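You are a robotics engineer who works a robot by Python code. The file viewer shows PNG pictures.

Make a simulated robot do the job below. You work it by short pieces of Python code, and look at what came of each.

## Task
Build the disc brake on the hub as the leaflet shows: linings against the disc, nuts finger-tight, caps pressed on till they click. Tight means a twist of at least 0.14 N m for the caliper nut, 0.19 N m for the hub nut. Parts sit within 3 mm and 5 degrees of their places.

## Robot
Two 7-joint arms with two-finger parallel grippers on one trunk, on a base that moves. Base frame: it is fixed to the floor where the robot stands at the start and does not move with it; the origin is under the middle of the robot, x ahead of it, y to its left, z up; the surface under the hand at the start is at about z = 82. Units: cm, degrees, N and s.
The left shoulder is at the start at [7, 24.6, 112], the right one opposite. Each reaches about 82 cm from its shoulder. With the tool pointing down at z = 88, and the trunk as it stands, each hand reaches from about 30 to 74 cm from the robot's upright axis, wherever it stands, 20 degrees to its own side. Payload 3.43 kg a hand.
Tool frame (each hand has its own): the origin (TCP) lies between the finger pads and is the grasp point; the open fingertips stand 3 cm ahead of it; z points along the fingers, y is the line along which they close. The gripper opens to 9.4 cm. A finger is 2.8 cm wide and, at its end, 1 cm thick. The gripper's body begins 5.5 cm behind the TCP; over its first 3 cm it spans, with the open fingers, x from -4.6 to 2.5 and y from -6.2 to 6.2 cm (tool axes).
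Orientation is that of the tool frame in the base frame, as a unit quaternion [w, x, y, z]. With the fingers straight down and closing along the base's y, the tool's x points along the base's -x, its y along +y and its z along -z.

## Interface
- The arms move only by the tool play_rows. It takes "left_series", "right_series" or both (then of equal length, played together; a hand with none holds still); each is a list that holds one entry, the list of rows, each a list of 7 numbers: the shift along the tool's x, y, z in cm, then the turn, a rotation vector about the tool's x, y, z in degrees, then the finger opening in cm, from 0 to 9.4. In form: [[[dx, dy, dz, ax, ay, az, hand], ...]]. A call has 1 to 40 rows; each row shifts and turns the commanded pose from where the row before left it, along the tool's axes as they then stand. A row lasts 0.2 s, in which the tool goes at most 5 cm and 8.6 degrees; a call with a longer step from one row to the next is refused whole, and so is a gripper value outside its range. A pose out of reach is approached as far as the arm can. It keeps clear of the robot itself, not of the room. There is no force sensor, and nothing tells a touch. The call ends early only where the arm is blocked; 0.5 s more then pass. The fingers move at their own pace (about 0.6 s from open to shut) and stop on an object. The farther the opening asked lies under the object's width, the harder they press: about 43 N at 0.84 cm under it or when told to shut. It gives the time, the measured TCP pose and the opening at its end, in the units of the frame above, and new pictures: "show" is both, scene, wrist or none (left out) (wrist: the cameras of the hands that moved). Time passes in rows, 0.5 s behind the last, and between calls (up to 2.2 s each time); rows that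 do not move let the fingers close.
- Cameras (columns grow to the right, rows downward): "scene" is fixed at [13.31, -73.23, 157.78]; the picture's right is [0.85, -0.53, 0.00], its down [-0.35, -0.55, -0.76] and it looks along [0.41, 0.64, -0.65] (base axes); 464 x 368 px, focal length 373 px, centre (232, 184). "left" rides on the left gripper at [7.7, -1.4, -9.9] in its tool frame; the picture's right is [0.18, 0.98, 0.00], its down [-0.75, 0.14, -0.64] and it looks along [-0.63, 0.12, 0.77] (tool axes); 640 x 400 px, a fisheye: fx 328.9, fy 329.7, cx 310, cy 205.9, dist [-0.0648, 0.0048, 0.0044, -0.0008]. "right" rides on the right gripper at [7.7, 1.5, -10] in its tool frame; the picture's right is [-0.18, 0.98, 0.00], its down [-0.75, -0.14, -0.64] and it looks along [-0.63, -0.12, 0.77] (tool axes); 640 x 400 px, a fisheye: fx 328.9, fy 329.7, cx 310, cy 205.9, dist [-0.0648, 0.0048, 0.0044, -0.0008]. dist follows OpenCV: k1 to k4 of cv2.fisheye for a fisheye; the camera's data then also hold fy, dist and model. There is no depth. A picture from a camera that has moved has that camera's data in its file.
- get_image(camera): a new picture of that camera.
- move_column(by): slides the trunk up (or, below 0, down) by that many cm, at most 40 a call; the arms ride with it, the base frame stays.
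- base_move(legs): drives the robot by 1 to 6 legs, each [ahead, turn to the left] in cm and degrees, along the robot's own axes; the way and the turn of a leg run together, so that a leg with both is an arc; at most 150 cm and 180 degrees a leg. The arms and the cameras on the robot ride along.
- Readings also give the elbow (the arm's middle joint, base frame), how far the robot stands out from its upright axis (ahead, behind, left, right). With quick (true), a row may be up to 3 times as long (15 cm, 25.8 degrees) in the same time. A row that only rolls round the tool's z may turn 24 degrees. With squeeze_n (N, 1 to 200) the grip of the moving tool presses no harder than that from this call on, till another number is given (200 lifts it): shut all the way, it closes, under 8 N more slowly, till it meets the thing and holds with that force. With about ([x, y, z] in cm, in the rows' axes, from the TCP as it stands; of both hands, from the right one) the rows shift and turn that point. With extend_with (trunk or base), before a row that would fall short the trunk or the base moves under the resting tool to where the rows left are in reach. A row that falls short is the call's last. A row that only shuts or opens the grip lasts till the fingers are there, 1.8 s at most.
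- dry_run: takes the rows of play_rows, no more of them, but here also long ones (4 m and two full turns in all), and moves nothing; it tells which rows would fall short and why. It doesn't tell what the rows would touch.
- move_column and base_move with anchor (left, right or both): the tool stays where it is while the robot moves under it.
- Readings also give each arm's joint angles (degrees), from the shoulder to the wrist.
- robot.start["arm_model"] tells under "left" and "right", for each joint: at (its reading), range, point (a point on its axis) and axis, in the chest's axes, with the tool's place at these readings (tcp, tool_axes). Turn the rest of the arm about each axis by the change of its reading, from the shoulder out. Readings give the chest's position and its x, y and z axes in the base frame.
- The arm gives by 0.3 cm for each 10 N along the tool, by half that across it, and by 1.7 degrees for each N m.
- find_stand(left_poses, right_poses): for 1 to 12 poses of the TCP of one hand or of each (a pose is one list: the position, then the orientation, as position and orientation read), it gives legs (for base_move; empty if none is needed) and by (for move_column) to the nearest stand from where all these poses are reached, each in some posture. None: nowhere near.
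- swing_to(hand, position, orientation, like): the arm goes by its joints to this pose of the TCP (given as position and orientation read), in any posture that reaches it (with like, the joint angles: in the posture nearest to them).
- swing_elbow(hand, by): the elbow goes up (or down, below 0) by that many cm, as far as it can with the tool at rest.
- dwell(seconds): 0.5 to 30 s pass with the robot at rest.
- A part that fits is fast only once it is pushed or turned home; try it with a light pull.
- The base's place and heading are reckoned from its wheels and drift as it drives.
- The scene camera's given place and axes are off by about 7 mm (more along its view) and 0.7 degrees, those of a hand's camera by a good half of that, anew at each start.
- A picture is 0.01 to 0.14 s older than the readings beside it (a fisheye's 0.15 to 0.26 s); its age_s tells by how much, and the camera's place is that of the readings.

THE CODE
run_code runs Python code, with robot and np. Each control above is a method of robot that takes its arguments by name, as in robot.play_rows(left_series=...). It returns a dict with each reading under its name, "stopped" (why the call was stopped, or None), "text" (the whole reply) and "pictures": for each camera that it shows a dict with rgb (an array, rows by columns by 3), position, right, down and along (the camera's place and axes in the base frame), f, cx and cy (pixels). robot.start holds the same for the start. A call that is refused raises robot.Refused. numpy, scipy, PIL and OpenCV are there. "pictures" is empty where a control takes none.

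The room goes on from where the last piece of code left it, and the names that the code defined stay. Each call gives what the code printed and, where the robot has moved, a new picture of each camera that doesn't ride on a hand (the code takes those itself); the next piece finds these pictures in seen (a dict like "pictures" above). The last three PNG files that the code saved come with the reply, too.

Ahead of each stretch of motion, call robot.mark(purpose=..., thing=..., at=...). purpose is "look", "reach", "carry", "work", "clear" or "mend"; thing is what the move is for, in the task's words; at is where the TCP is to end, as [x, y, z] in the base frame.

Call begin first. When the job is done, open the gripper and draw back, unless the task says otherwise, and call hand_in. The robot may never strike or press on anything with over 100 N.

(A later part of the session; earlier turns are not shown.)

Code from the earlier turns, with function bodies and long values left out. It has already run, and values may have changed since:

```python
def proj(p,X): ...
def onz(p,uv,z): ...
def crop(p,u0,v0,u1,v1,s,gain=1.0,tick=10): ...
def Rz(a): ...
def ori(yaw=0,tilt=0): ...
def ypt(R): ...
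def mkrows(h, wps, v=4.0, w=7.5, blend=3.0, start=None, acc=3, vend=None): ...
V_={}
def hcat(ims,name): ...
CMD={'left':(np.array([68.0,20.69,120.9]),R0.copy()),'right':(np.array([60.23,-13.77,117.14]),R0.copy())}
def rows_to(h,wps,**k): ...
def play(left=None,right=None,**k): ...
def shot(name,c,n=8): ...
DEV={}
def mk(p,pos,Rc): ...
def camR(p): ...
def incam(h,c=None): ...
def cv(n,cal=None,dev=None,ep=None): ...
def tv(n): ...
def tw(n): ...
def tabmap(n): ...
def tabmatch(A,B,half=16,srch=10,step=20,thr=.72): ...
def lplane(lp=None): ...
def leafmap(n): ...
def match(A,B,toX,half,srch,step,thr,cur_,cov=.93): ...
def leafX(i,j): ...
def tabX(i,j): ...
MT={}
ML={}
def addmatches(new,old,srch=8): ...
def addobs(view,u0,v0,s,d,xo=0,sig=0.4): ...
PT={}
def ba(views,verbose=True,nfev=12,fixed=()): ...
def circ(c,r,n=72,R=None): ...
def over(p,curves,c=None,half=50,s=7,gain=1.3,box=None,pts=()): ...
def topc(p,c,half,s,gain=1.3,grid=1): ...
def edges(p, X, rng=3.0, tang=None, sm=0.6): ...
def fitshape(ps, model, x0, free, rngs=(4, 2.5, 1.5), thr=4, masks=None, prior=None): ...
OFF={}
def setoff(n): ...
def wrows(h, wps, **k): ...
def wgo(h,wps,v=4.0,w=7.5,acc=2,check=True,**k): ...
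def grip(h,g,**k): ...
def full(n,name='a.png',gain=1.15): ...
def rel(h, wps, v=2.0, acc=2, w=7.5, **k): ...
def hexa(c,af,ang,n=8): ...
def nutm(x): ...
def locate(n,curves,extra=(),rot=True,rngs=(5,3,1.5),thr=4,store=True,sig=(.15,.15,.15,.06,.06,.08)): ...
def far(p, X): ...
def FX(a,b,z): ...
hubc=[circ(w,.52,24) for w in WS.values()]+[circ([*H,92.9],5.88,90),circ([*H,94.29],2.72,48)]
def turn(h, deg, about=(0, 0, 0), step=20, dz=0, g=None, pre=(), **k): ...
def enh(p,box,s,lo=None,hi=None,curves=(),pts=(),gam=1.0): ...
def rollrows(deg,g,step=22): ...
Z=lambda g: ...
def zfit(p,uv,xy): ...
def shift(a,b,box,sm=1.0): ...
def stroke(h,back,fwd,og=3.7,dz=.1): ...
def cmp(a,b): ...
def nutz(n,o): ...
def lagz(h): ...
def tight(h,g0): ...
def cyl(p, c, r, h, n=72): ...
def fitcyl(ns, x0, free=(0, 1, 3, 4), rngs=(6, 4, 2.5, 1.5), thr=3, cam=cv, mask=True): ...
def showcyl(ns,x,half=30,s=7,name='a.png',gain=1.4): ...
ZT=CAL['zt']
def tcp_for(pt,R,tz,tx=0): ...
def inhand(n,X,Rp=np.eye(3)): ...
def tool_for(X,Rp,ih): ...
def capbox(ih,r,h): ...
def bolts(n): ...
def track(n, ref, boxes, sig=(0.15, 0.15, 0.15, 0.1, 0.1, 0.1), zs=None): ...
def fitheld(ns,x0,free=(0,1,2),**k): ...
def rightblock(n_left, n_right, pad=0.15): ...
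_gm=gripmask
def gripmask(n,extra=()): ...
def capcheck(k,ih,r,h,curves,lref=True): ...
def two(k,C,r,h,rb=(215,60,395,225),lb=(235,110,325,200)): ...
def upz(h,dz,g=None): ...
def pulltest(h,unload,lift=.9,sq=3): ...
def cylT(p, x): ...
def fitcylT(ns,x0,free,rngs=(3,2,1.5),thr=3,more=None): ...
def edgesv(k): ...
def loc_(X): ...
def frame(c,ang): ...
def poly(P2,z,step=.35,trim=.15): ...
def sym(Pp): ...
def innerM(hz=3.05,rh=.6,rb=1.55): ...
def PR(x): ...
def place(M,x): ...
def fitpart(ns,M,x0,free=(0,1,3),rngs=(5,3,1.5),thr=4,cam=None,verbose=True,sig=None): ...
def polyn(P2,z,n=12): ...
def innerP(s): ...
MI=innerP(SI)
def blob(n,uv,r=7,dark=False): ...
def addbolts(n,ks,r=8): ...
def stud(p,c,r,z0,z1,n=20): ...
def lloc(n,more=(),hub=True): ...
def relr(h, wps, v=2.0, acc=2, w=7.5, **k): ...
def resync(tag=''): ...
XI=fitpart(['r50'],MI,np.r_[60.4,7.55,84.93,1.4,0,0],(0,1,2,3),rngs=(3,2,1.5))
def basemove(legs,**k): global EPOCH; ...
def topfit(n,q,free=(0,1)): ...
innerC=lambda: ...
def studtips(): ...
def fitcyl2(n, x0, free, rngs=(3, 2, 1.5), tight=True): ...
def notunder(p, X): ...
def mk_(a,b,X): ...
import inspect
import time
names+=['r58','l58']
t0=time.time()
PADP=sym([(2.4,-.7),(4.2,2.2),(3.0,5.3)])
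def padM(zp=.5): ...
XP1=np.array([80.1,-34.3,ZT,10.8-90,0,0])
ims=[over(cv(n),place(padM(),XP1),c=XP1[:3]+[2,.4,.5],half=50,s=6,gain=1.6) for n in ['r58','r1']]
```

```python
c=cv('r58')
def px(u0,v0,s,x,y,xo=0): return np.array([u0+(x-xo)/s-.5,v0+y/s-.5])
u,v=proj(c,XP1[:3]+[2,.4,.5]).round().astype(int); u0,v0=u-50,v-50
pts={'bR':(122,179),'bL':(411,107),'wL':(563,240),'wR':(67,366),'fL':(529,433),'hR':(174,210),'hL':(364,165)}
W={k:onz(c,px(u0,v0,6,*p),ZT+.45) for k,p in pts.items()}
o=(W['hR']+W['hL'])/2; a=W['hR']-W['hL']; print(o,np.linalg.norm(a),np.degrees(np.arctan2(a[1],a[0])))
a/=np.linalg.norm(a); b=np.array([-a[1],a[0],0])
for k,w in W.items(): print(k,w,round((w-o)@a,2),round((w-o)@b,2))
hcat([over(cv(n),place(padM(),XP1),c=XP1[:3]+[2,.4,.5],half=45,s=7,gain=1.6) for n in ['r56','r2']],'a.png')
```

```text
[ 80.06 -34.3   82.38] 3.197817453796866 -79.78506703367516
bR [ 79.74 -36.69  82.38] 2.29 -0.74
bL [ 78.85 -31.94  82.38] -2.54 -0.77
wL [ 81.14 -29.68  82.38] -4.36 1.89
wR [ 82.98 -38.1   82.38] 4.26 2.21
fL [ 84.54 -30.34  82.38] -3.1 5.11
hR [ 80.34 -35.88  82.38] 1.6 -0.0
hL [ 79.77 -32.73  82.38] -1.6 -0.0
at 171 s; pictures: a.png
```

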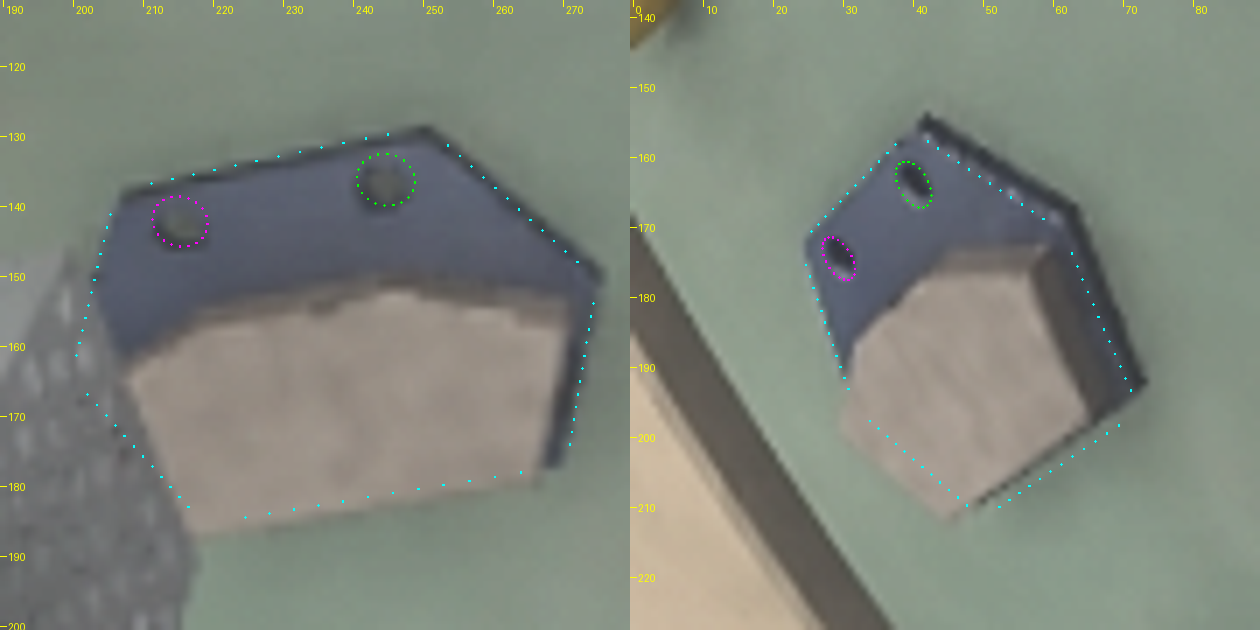

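```python
XP1=np.array([80.06,-34.3,ZT,10.5-90,0,0]); PADP=sym([(2.35,-.72),(4.22,2.1),(2.95,5.1)])
G1=XP1[:3]+Rz(10.5)@[2.3,0,0]; print(G1)
robot.mark(purpose='reach',thing='inner pad',at=[G1[0],G1[1],85.1])
wgo('right',[([G1[0],G1[1],91],ori(10.5),9.4,3.5),([G1[0],G1[1],87.0],ori(10.5),9.4,2)])
shot('r59','right'); full('r59')
```

```text
[ 82.32 -33.88  81.93]
right cmd [ 82.27 -34.14  87.  ] meas-cmd [ 0.41  0.24 -0.06] rot [0.04 0.15 0.14] gap 9.32 q [ 85.  40.  56.  54. -50. -69.  17.] chest z 126.12
at 173 s; pictures: scene, a.png
```

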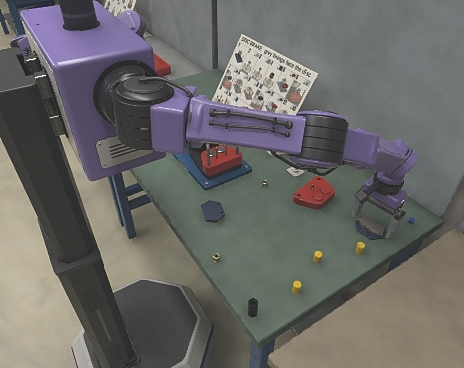

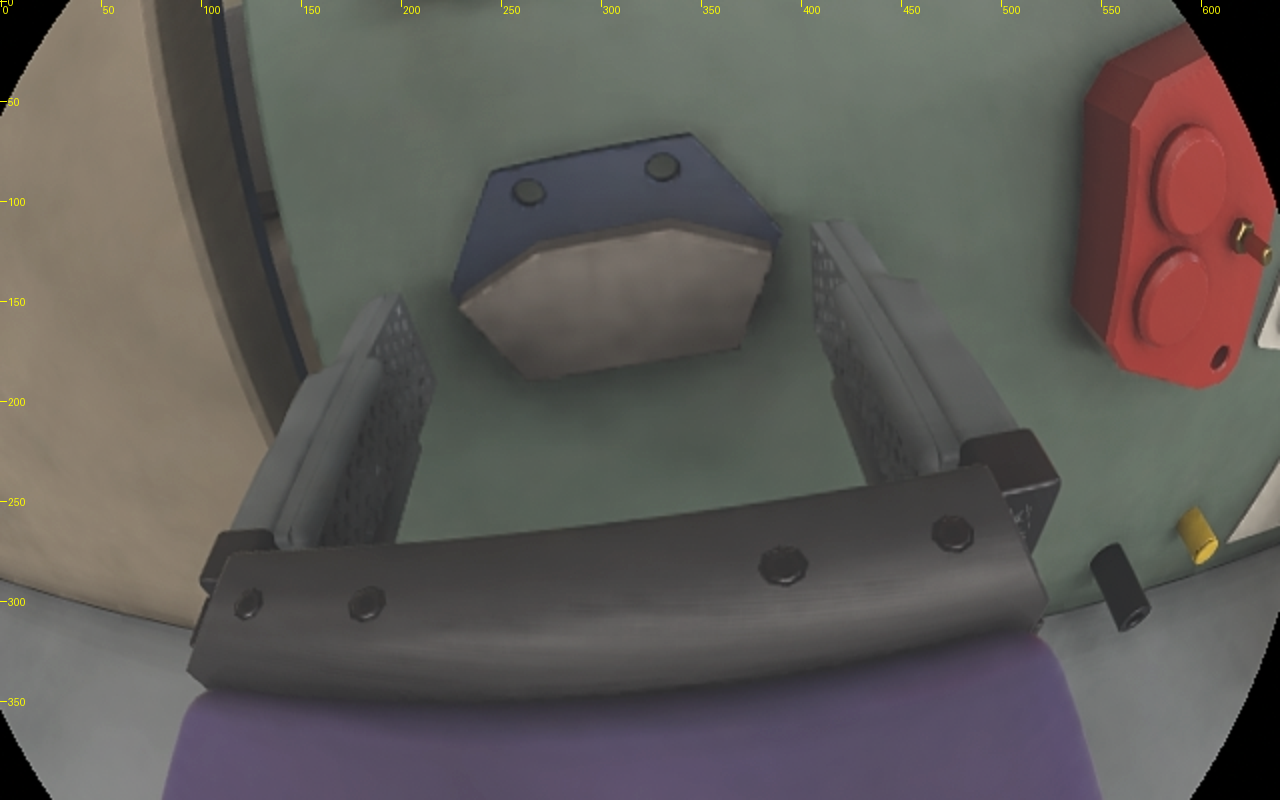

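```python
addmatches(['r59'],names); print(sum(len(m) for k,m in MT.items() if 'r59' in k))
DEV['r59']=DEV['r58'].copy()
def padM(zp=.45,rh=.42): return [polyn(PADP,zp), circ([1.6,0,zp],rh,24), circ([-1.6,0,zp],rh,24)]
c=cv('r59')
over(c,place(padM(),XP1),box=(210,55,410,205),s=6,gain=1.6).save('a.png')
print(tw('r59')[0])
```

```text
25
[ 82.27 -34.    87.02]
at 173 s; pictures: a.png
```

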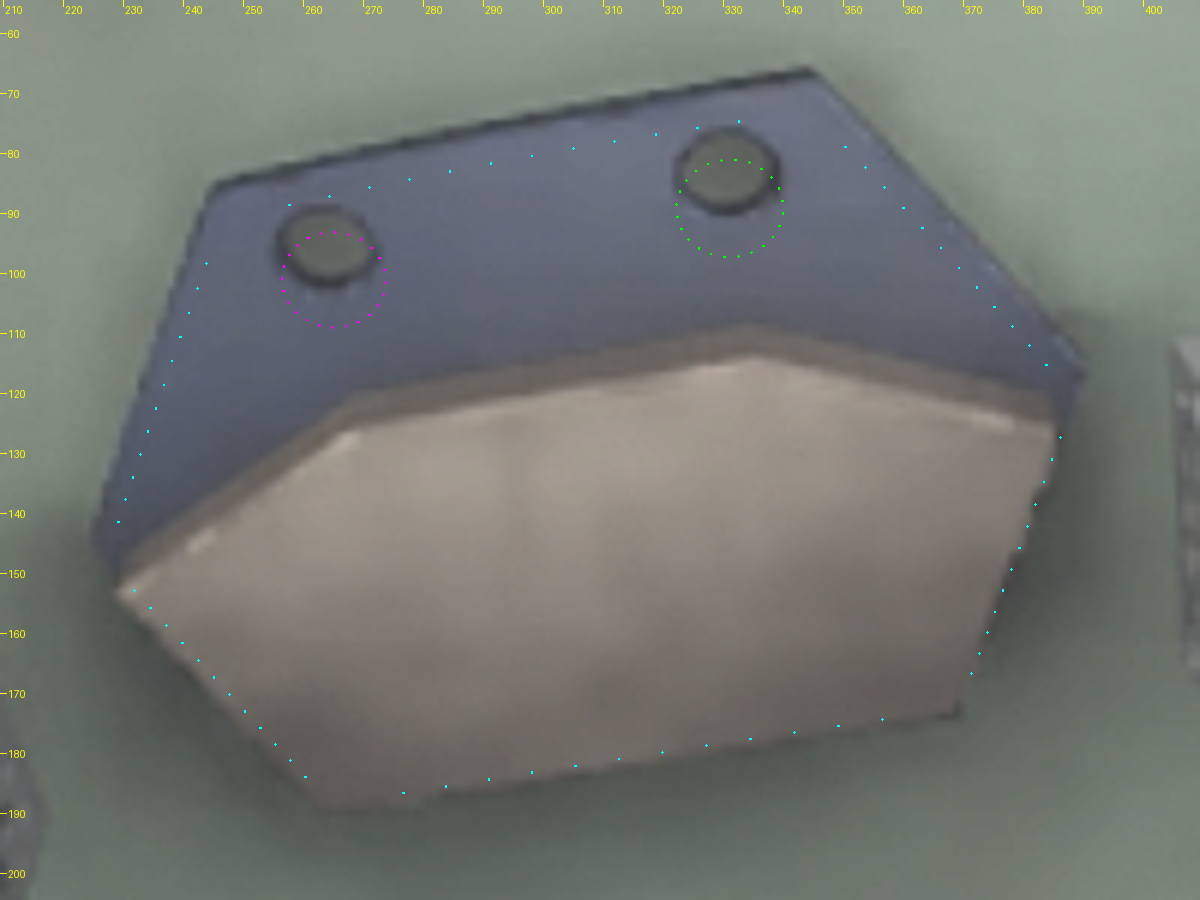

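```python
x=XP1.copy(); x[:3]+=Rz(10.5)@[-.3,0,0]
def padE(zp=.4,rh=.4): 
    e=polyn(PADP,zp,16)
    return [e[0:16],e[64:80],e[80:96],circ([1.6,0,zp],rh,24), circ([-1.6,0,zp],rh,24)]
print(PADP)
x=fitpart(['r59'],padE(),x,rngs=(3,2,1.5))
over(c,place(padE()+[polyn(PADP,.4)],x),box=(210,55,410,205),s=6,gain=1.6).save('a.png')
t,R=tw('r59'); print('in hand',R.T@(x[:3]-t),x[3]+90-ypt(R)[0])
for k,p in {'wR':(92,540),'wL':(1086,375),'bR':(210,195),'bL':(812,75)}.items(): print(k,PR(x).T@(onz(c,px(210,55,6,*p),ZT+.4)-x[:3]))
for k,p in {'lwR':(117,595),'lwL':(1056,432),'lfR':(318,810),'lfL':(958,708),'lbR':(350,432),'lbL':(760,357)}.items(): print(k,PR(x).T@(onz(c,px(210,55,6,*p),ZT+1.2)-x[:3]))
```

```text
[(2.35, -0.72), (4.22, 2.1), (2.95, 5.1), (-2.95, 5.1), (-4.22, 2.1), (-2.35, -0.72)]
part [ 79.74 -34.36  81.93 -79.92   0.     0.  ] n 60 mad 0.36
in hand [2.55 0.09 5.09] -0.21314660921088446
wR [4.29 2.26 0.4 ]
wL [-4.36  2.22  0.4 ]
bR [ 2.41 -0.6   0.4 ]
bL [-2.4 -0.7  0.4]
lwR [3.93 2.42 1.2 ]
lwL [-3.92  2.31  1.2 ]
lfR [2.82 4.95 1.2 ]
lfL [-2.91  4.87  1.2 ]
lbR [1.63 1.37 1.2 ]
lbL [-1.64  1.31  1.2 ]
at 173 s; pictures: a.png
```

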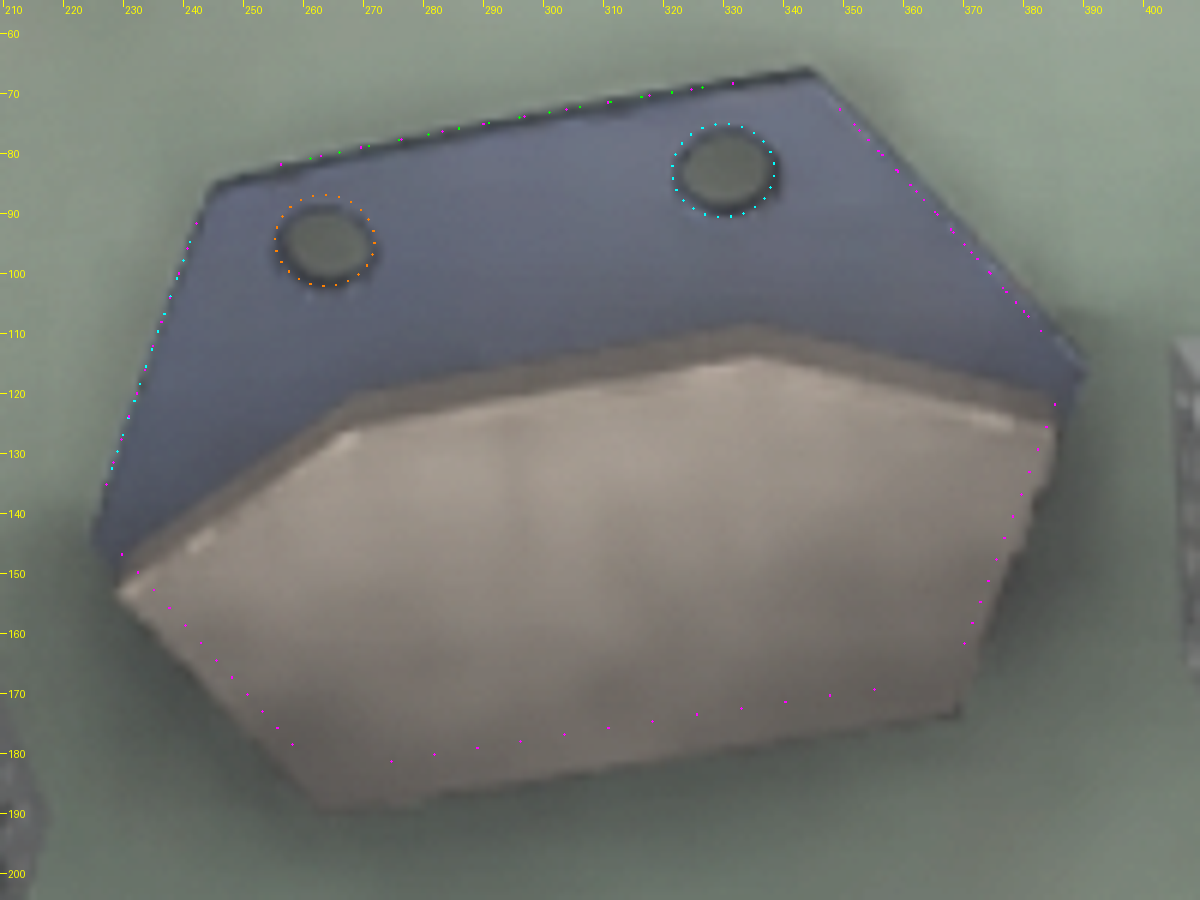

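```python
XP1=x.copy(); PADP=sym([(2.4,-.68),(4.3,2.24),(3.0,5.1)])
R=CMD['right'][1]; d=R@[.15,.12,0]
rel('right',[(d+[0,0,-.7],9.4,1.2),(d+[0,0,-2.0],9.4,1.0)])
grip('right',0)
shot('r60','right'); full('r60')
```

```text
right cmd [ 82.1  -34.05  85.  ] meas-cmd [ 0.41  0.22 -0.01] rot [0.04 0.15 0.14] gap 9.32 q [ 82.  39.  56.  51. -50. -67.  16.] chest z 126.13
right cmd [ 82.1  -34.05  85.  ] meas-cmd [ 0.41  0.21 -0.01] rot [0.05 0.04 0.14] gap 8.5 q [ 83.  39.  56.  51. -50. -67.  16.] chest z 126.13
at 175 s; pictures: scene, a.png
```

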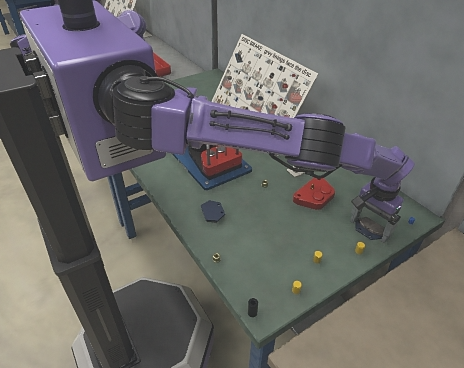

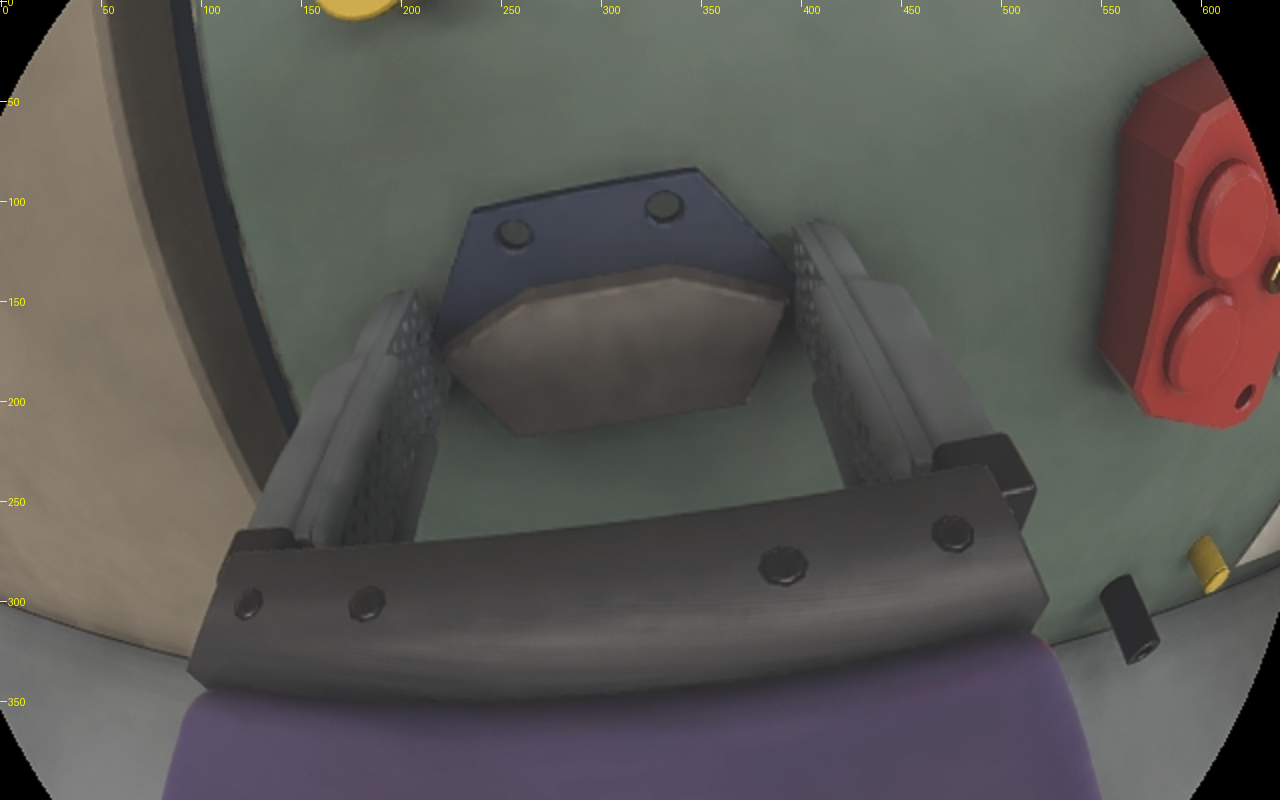

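```python
DEV['r60']=DEV['r59'].copy()
x=fitpart(['r60'],padE(),XP1,rngs=(4,2,1.5)); IHP=inhand('r60',x[:3],PR(x)); print(IHP[0],x[3]+90-ypt(tw('r60')[1])[0])
over(cv('r60'),place(padE()+[polyn(PADP,.4)],x),box=(205,75,405,225),s=6,gain=1.6).save('a.png')
print(XI)
PINC=XI[:3]+PR(XI)@[0,1.13,0]; print(PINC)
tp,tR=tool_for([PINC[0],PINC[1],97.3],Rz(XI[3]),IHP); print(tp,ypt(tR))
p0=CMD['right'][0]+OFF['right'][0]
wp=[(p0+[0,0,4],ori(10.5),0,2.0),(p0+[-3,6,13],ori(25),0,4),(tp+[2,-7,.8],ori(80),0,4),(tp,tR,0,2.5)]
rows=wrows('right',wp,acc=2); print(len(rows)); print(robot.dry_run(right_series=[rows])['text'])
```

```text
part [ 79.75 -34.33  81.93 -79.16   0.     0.  ] n 53 mad 0.48
[ 2.44 -0.01  3.18] 0.5037766886016062
[60.41  7.54 84.93  1.42  0.    0.  ]
[60.38  8.67 84.93]
[ 60.34  11.11 100.48] [90.91  0.04  0.1 ]
19
every row is in reach
at 175 s; pictures: scene, a.png
```

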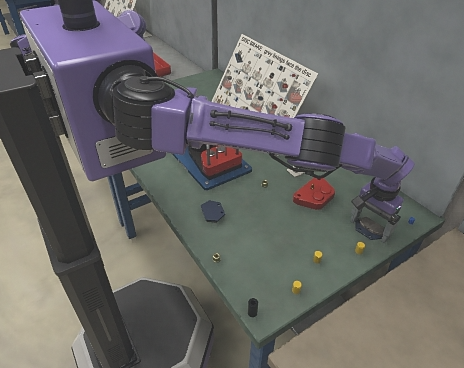

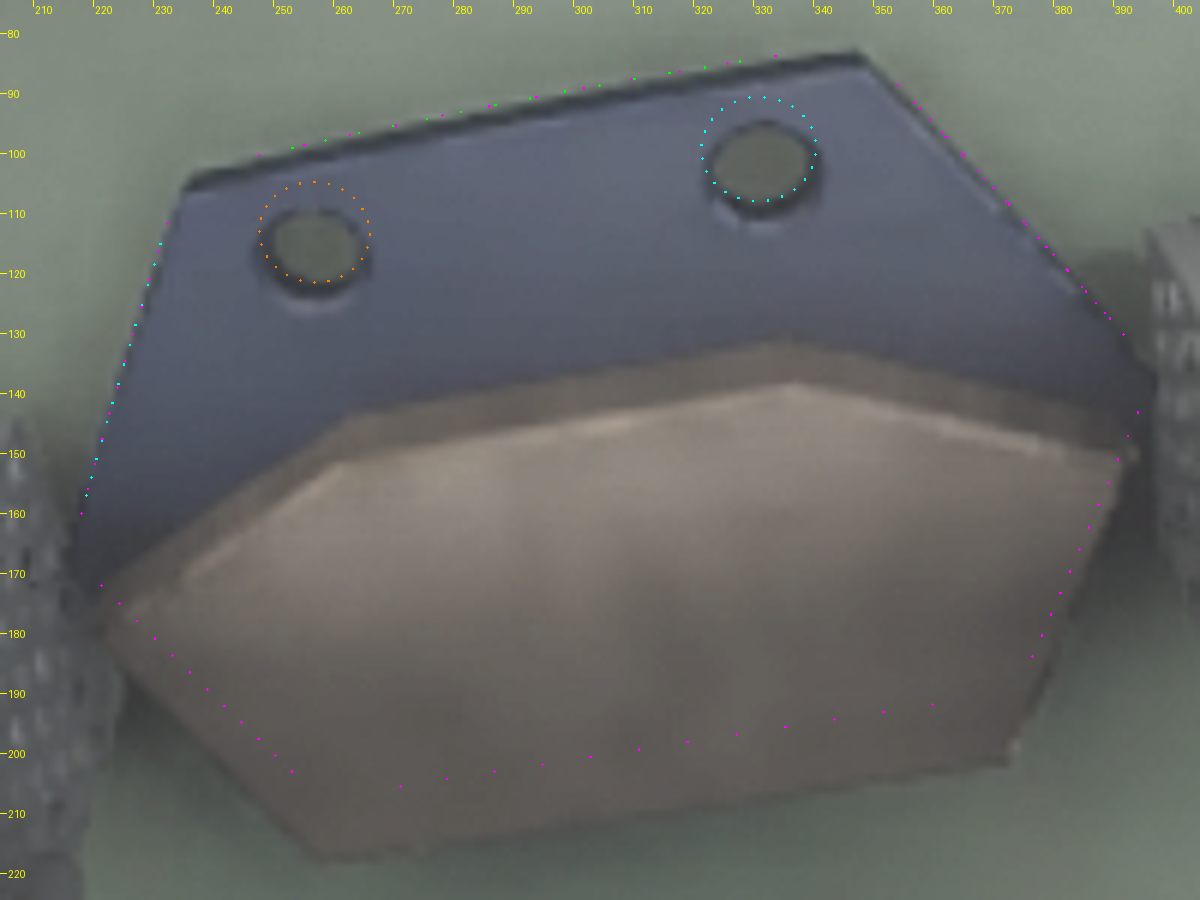

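```python
robot.mark(purpose='carry',thing='inner pad',at=[60.3,11.1,91.5])
play(right=rows)
shot('r61','right'); full('r61')
```

```text
right cmd [ 60.29  10.84 100.48] meas-cmd [ 0.01  0.13 -0.09] rot [-0.24  0.18  0.05] gap 8.5 q [102.   8.  69. 104. -59. -82.  25.] chest z 126.14
at 180 s; pictures: scene, a.png
```

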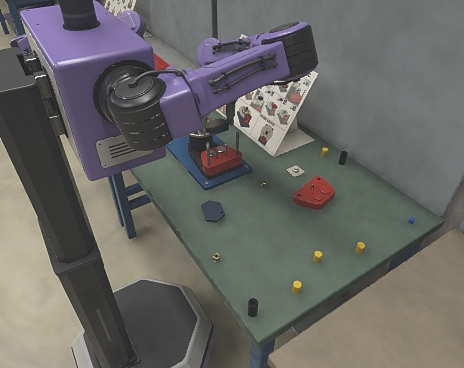

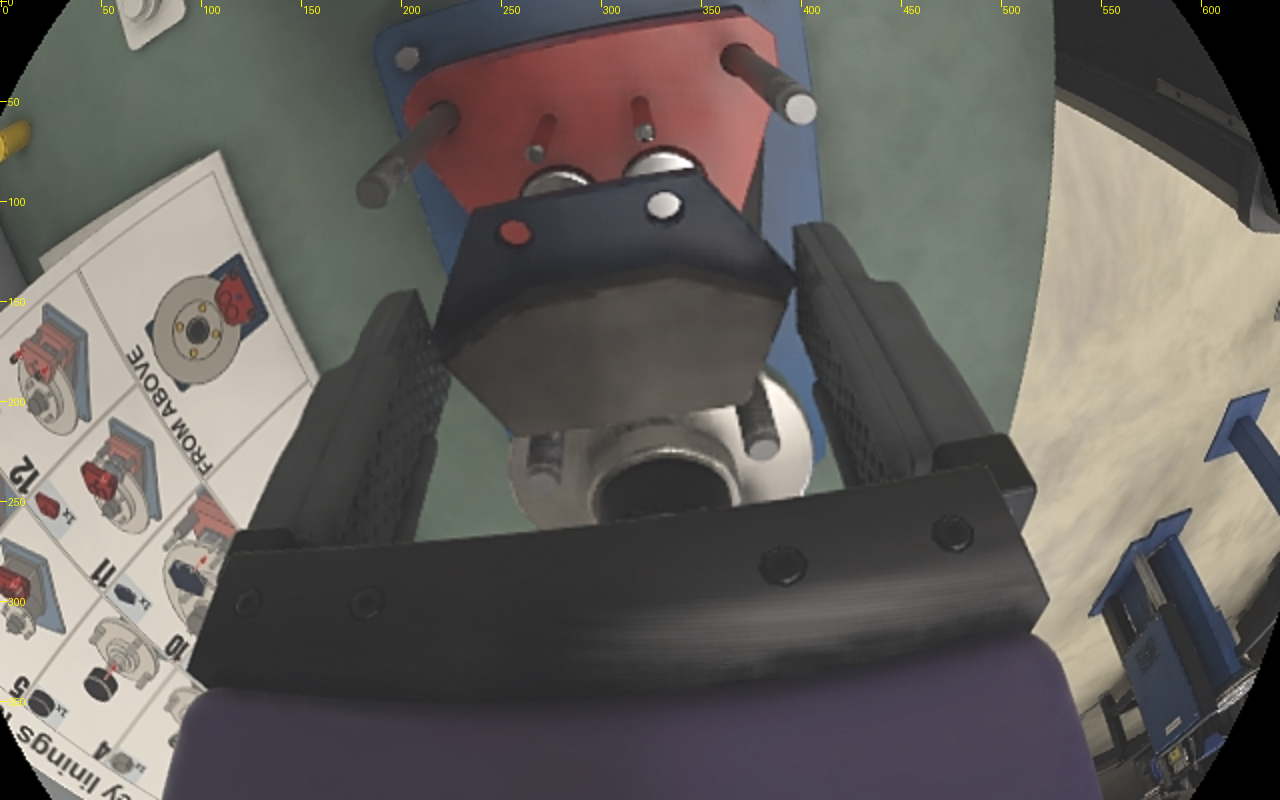

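```python
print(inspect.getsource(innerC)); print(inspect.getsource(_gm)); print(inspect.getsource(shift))
print([ (len(m),m[:,2].mean().round(2)) for m in MI])
print(shift('r60','r61',(230,95,350,135)))
c=cv('r61')
PINS=[XI[:3]+PR(XI)@[s*1.6,1.13,92.25-XI[2]] for s in(1,-1)]
over(c,place(MI,XI)+[circ(PT['c_n'],.36,16),circ(PT['c_f'],.36,16)]+[circ(p,.25,12) for p in PINS],box=(170,0,420,135),s=5,gain=1.3).save('a.png')
```

```text
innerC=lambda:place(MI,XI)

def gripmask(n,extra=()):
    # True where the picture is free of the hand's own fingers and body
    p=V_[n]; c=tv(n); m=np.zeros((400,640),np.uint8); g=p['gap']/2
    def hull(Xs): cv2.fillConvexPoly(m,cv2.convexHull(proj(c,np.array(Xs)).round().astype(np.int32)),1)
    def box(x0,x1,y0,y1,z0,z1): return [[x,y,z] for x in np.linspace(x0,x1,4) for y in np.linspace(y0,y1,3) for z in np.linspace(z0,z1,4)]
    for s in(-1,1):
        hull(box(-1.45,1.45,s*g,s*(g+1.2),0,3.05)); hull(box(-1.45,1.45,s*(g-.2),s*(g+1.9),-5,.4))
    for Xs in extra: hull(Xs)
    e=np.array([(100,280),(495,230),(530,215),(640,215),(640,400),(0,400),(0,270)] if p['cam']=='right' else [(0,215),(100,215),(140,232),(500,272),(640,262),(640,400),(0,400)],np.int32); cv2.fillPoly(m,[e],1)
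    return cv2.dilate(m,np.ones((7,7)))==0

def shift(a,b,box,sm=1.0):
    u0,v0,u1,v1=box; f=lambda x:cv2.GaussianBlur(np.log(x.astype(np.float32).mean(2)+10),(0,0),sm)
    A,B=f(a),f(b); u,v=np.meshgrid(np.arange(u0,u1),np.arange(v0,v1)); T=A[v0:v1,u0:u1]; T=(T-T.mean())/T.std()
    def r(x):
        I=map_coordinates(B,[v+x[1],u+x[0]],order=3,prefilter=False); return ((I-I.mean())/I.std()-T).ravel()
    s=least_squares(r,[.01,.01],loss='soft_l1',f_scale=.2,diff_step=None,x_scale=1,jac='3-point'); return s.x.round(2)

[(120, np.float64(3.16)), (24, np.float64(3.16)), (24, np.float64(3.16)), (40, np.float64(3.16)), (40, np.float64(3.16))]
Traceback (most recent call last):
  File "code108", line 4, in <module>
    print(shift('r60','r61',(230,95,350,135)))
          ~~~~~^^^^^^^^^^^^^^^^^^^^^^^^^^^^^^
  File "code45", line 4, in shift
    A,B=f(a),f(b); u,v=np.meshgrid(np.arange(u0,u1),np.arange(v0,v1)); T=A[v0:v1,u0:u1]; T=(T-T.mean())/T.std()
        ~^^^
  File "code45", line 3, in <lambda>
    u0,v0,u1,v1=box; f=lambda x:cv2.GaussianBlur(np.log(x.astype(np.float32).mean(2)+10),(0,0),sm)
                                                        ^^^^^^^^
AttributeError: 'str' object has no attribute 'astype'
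at 180 s; pictures: none, as the robot has not moved
```

```python
c=cv('r61')
PINS=[XI[:3]+PR(XI)@[s*1.6,1.13,92.25-XI[2]] for s in(1,-1)]
over(c,place(MI,XI)+[circ(PT['c_n'],.36,16),circ(PT['c_f'],.36,16)]+[circ(p,.25,12) for p in PINS],box=(170,0,420,135),s=5,gain=1.3).save('a.png')
hcat([crop(V_[n],225,80,365,135,5,gain=g) for n,g in(('r60',1.5),('r61',2.5))],'b.png')
```

```text
at 180 s; pictures: a.png, b.png
```

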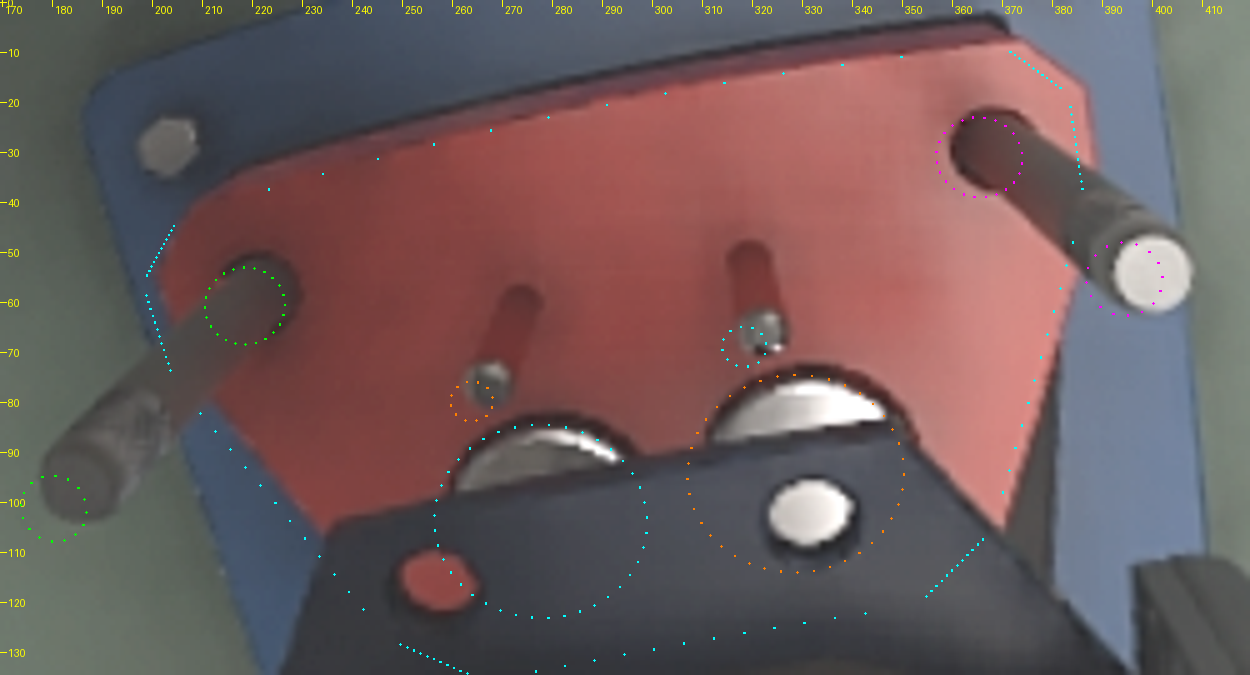

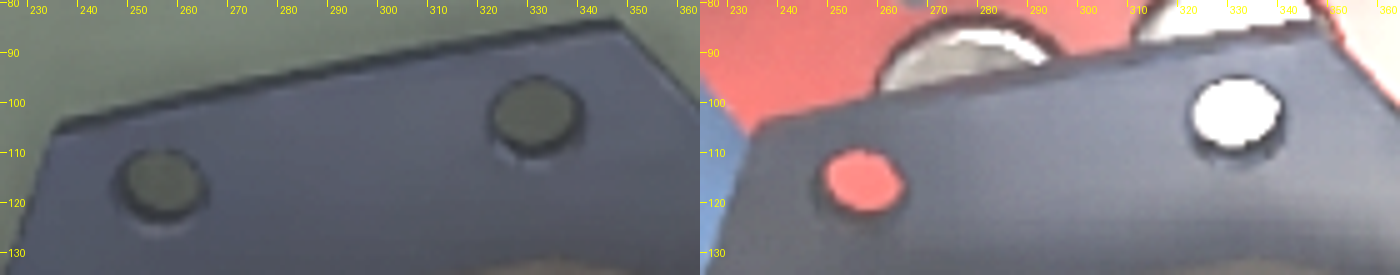

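```python
ct=tv('r61')
for z in(2.6,2.7,2.8,2.9):
    a=onz(ct,np.array([331.5,103.4]),z); b=onz(ct,np.array([256.5,117.2]),z); print(z,a,b,np.linalg.norm(a-b),(a+b)/2,np.degrees(np.arctan2((a-b)[0],(a-b)[1])))
def padbox(ih,h='right',zt=1.3):
    return [ih[0]+ih[1]@[a,b,z] for a,b in PADP for z in(0,zt)]
pb=np.array(padbox(IHP))
tips=lambda:[circ(PT['c_n'],.36,24),circ(PT['c_f'],.36,24)]
DEV['r61']=np.array([.15,.15,0,0,0,0])
t,R=locate('r61',innerC()[:3]+tips()+hubc,extra=[pb])
over(cv('r61'),place(MI,XI)+tips()+[circ(p,.25,12) for p in PINS]+[circ([p[0],p[1],88.09],.3,12) for p in PINS],box=(170,0,420,135),s=5,gain=1.3).save('a.png')
```

```text
2.6 [2.34 1.59 2.6 ] [ 2.32 -1.63  2.6 ] 3.2132705083598925 [ 2.33 -0.02  2.6 ] 0.4098047278062804
2.7 [2.3  1.59 2.7 ] [ 2.27 -1.65  2.7 ] 3.238588251715279 [ 2.29 -0.03  2.7 ] 0.4098047278062632
2.8 [2.26 1.59 2.8 ] [ 2.23 -1.68  2.8 ] 3.263905995070667 [ 2.24 -0.05  2.8 ] 0.4098047278062773
2.9 [2.21 1.59 2.9 ] [ 2.19 -1.7   2.9 ] 3.2892237384260548 [ 2.2  -0.06  2.9 ] 0.40980472780626026
r61 tool [ 60.24  11.08 100.42] [90.63 -0.31  0.23] dev [0.24 0.06 0.01 0.   0.04 0.02] n 134 mad 0.44 | tool-cmd [-0.05  0.24 -0.06] [-0.3   0.16  0.03]
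at 180 s; pictures: a.png
```

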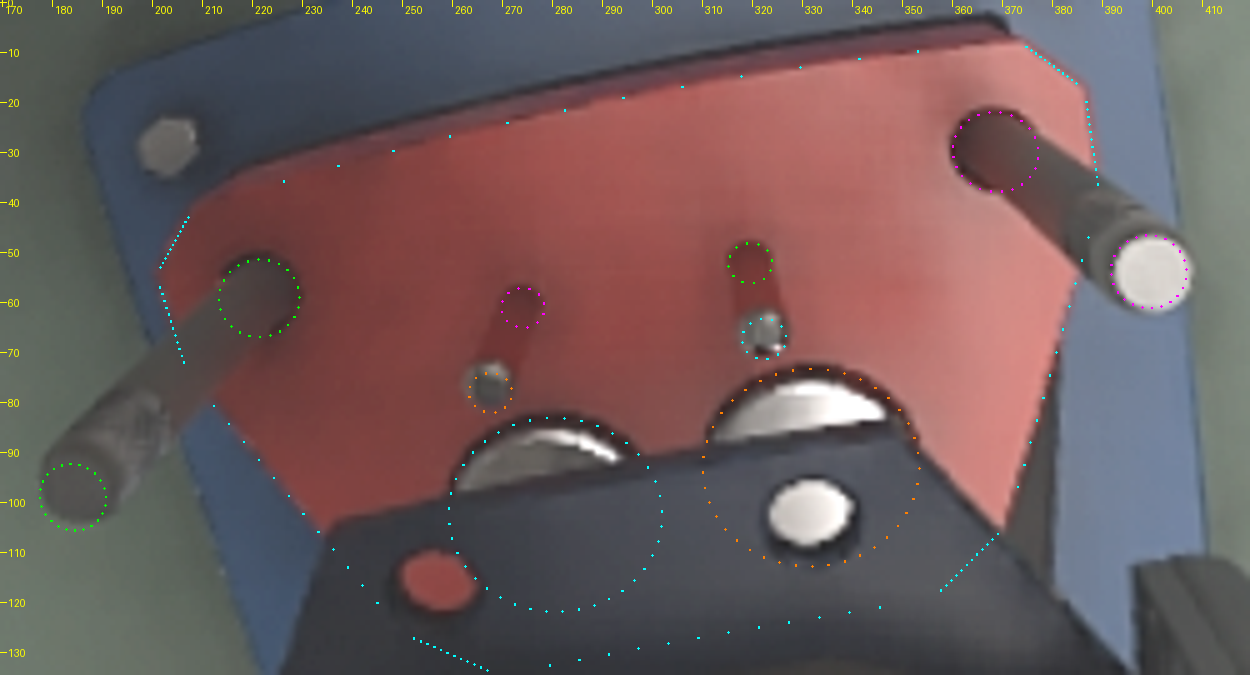

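```python
setoff('r61')
Rin=IHP[1]
IHP=(np.array([2.33,-.02,3.0]),Rin)
print(Rin)
tp,tR=tool_for([PINC[0],PINC[1],92.95],Rz(XI[3]),IHP); print(tp,ypt(tR))
wgo('right',[(tp,tR,0,1.5)])
shot('r62','right'); DEV['r62']=DEV['r61'].copy()
t,R=locate('r62',innerC()[:3]+tips()+hubc,extra=[pb])
over(cv('r62'),place(MI,XI)+tips()+[circ(p,.25,12) for p in PINS]+[circ([p[0],p[1],88.09],.3,12) for p in PINS],box=(160,0,430,150),s=5,gain=1.5).save('a.png')
print(t+R@IHP[0],PINC)
```

```text
r61 tool [ 60.24  11.08 100.42] [90.63 -0.31  0.23] off [-0.05  0.24 -0.06] [-0.3   0.16  0.03]
[[-0.01 -1.   -0.  ]
 [-1.    0.01  0.  ]
 [-0.    0.   -1.  ]]
[60.33 11.   95.95] [90.91  0.04  0.1 ]
right cmd [60.38 10.76 96.01] meas-cmd [0.06 0.1  0.07] rot [-0.26 -0.02  0.41] gap 8.5 q [ 98.   7.  65. 102. -65. -76.  23.] chest z 126.14
r62 tool [60.37 10.99 96.17] [91.24  0.1  -0.07] dev [ 0.21  0.07  0.11 -0.04  0.03  0.05] n 112 mad 0.48 | tool-cmd [-0.01  0.23  0.16] [-0.24 -0.    0.36]
[60.45  8.66 93.16] [60.38  8.67 84.93]
at 182 s; pictures: scene, a.png
```

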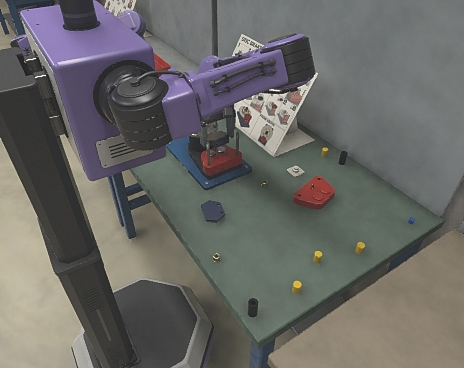

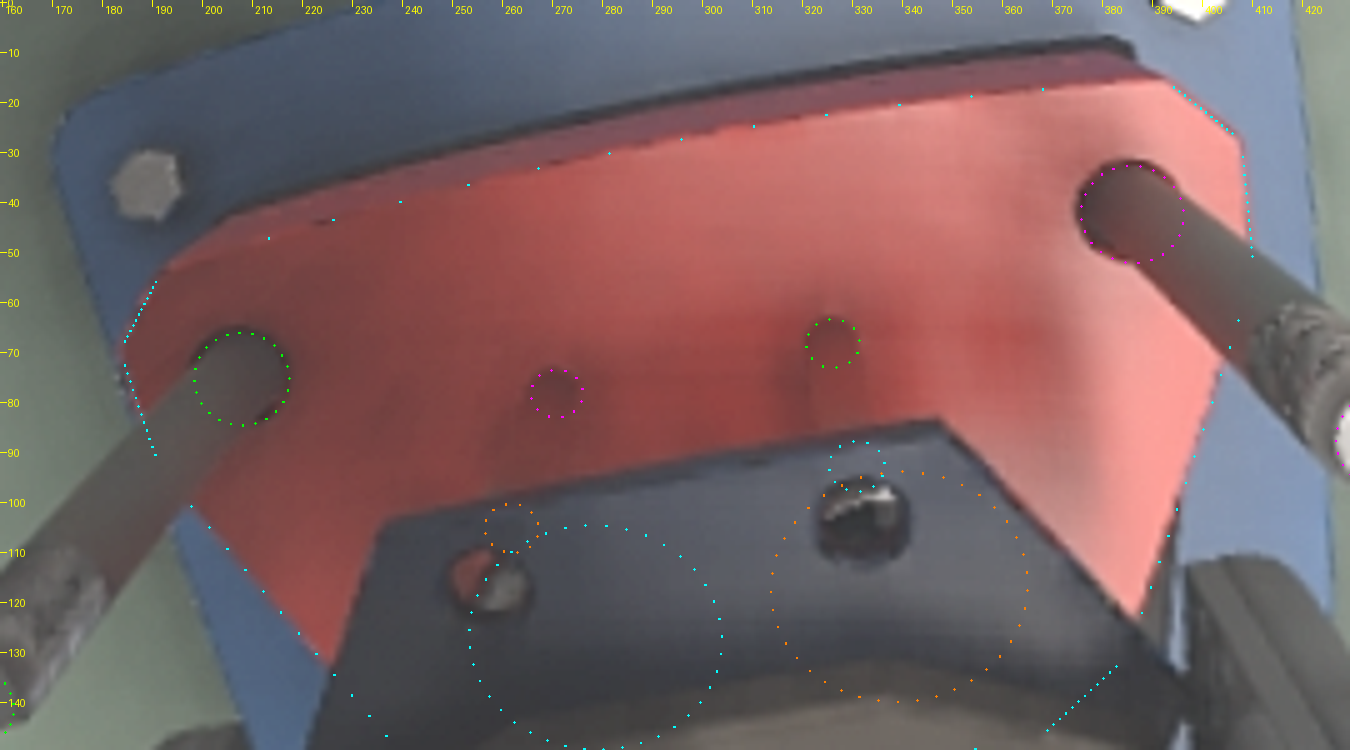

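```python
relr('right',[([-.06,0,-.4],[0,0,-.25],.6),([-.06,0,-1.9],[0,0,-.25],.5)])
shot('r63','right'); DEV['r63']=DEV['r62'].copy()
t,R=locate('r63',innerC()[:3]+tips()+hubc,extra=[pb]); print(t+R@IHP[0],PINC)
over(cv('r63'),place(MI,XI)[:3]+[circ(p,.25,12) for p in PINS],box=(160,0,430,220),s=4,gain=1.7).save('a.png')
```

```text
right cmd [60.32 10.76 94.11] meas-cmd [0.12 0.17 0.04] rot [-0.26 -0.02  0.5 ] gap 8.5 q [ 96.   6.  64. 101. -68. -76.  23.] chest z 125.89
r63 tool [60.36 10.98 94.17] [91.23  0.04 -0.04] dev [ 0.21  0.07  0.06 -0.02  0.03  0.15] n 106 mad 0.49 | tool-cmd [0.04 0.22 0.06] [-0.3   0.03  0.6 ]
[60.44  8.66 91.17] [60.38  8.67 84.93]
at 183 s; pictures: scene, a.png
```

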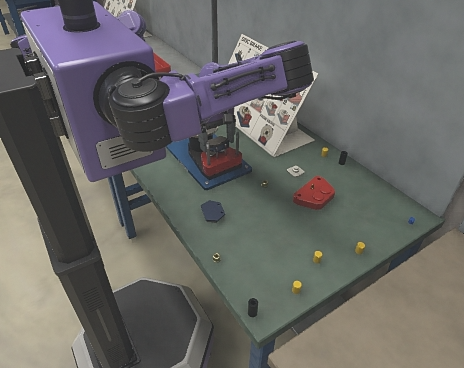

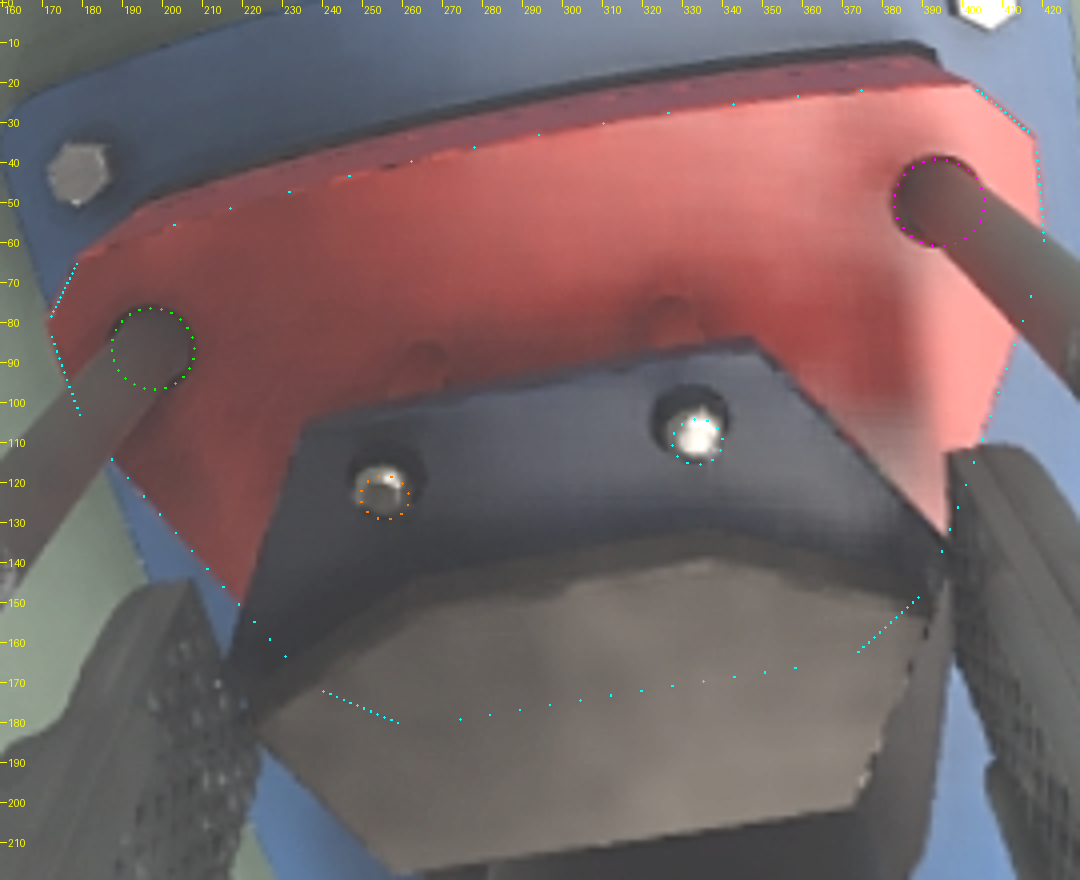

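```python
rel('right',[([-.03,0,-2.2],0,1.0),([-.03,0,-2.85],0,.5)])
shot('r64','right'); DEV['r64']=DEV['r63'].copy()
t,R=locate('r64',innerC()[:3]+hubc,extra=[pb]); print(t+R@IHP[0],PINC)
over(cv('r64'),place(MI,XI)[:3]+[circ(p,.25,12) for p in PINS],box=(140,10,450,230),s=4,gain=1.7).save('a.png')
shot('s64','scene'); crop(V_['s64'],180,120,270,190,12,gain=1.4).save('b.png')
```

```text
right cmd [60.29 10.76 91.26] meas-cmd [0.13 0.18 0.38] rot [-0.01 -0.1   0.5 ] gap 8.5 q [ 94.   5.  62.  99. -71. -73.  22.] chest z 125.89
r64 tool [60.31 10.97 91.51] [91.11  0.27 -0.16] dev [ 0.15 -0.07 -0.08 -0.   -0.01  0.04] n 61 mad 0.35 | tool-cmd [0.02 0.21 0.25] [-0.07 -0.09  0.48]
[60.38  8.66 88.5 ] [60.38  8.67 84.93]
at 184 s; pictures: scene, a.png, b.png
```

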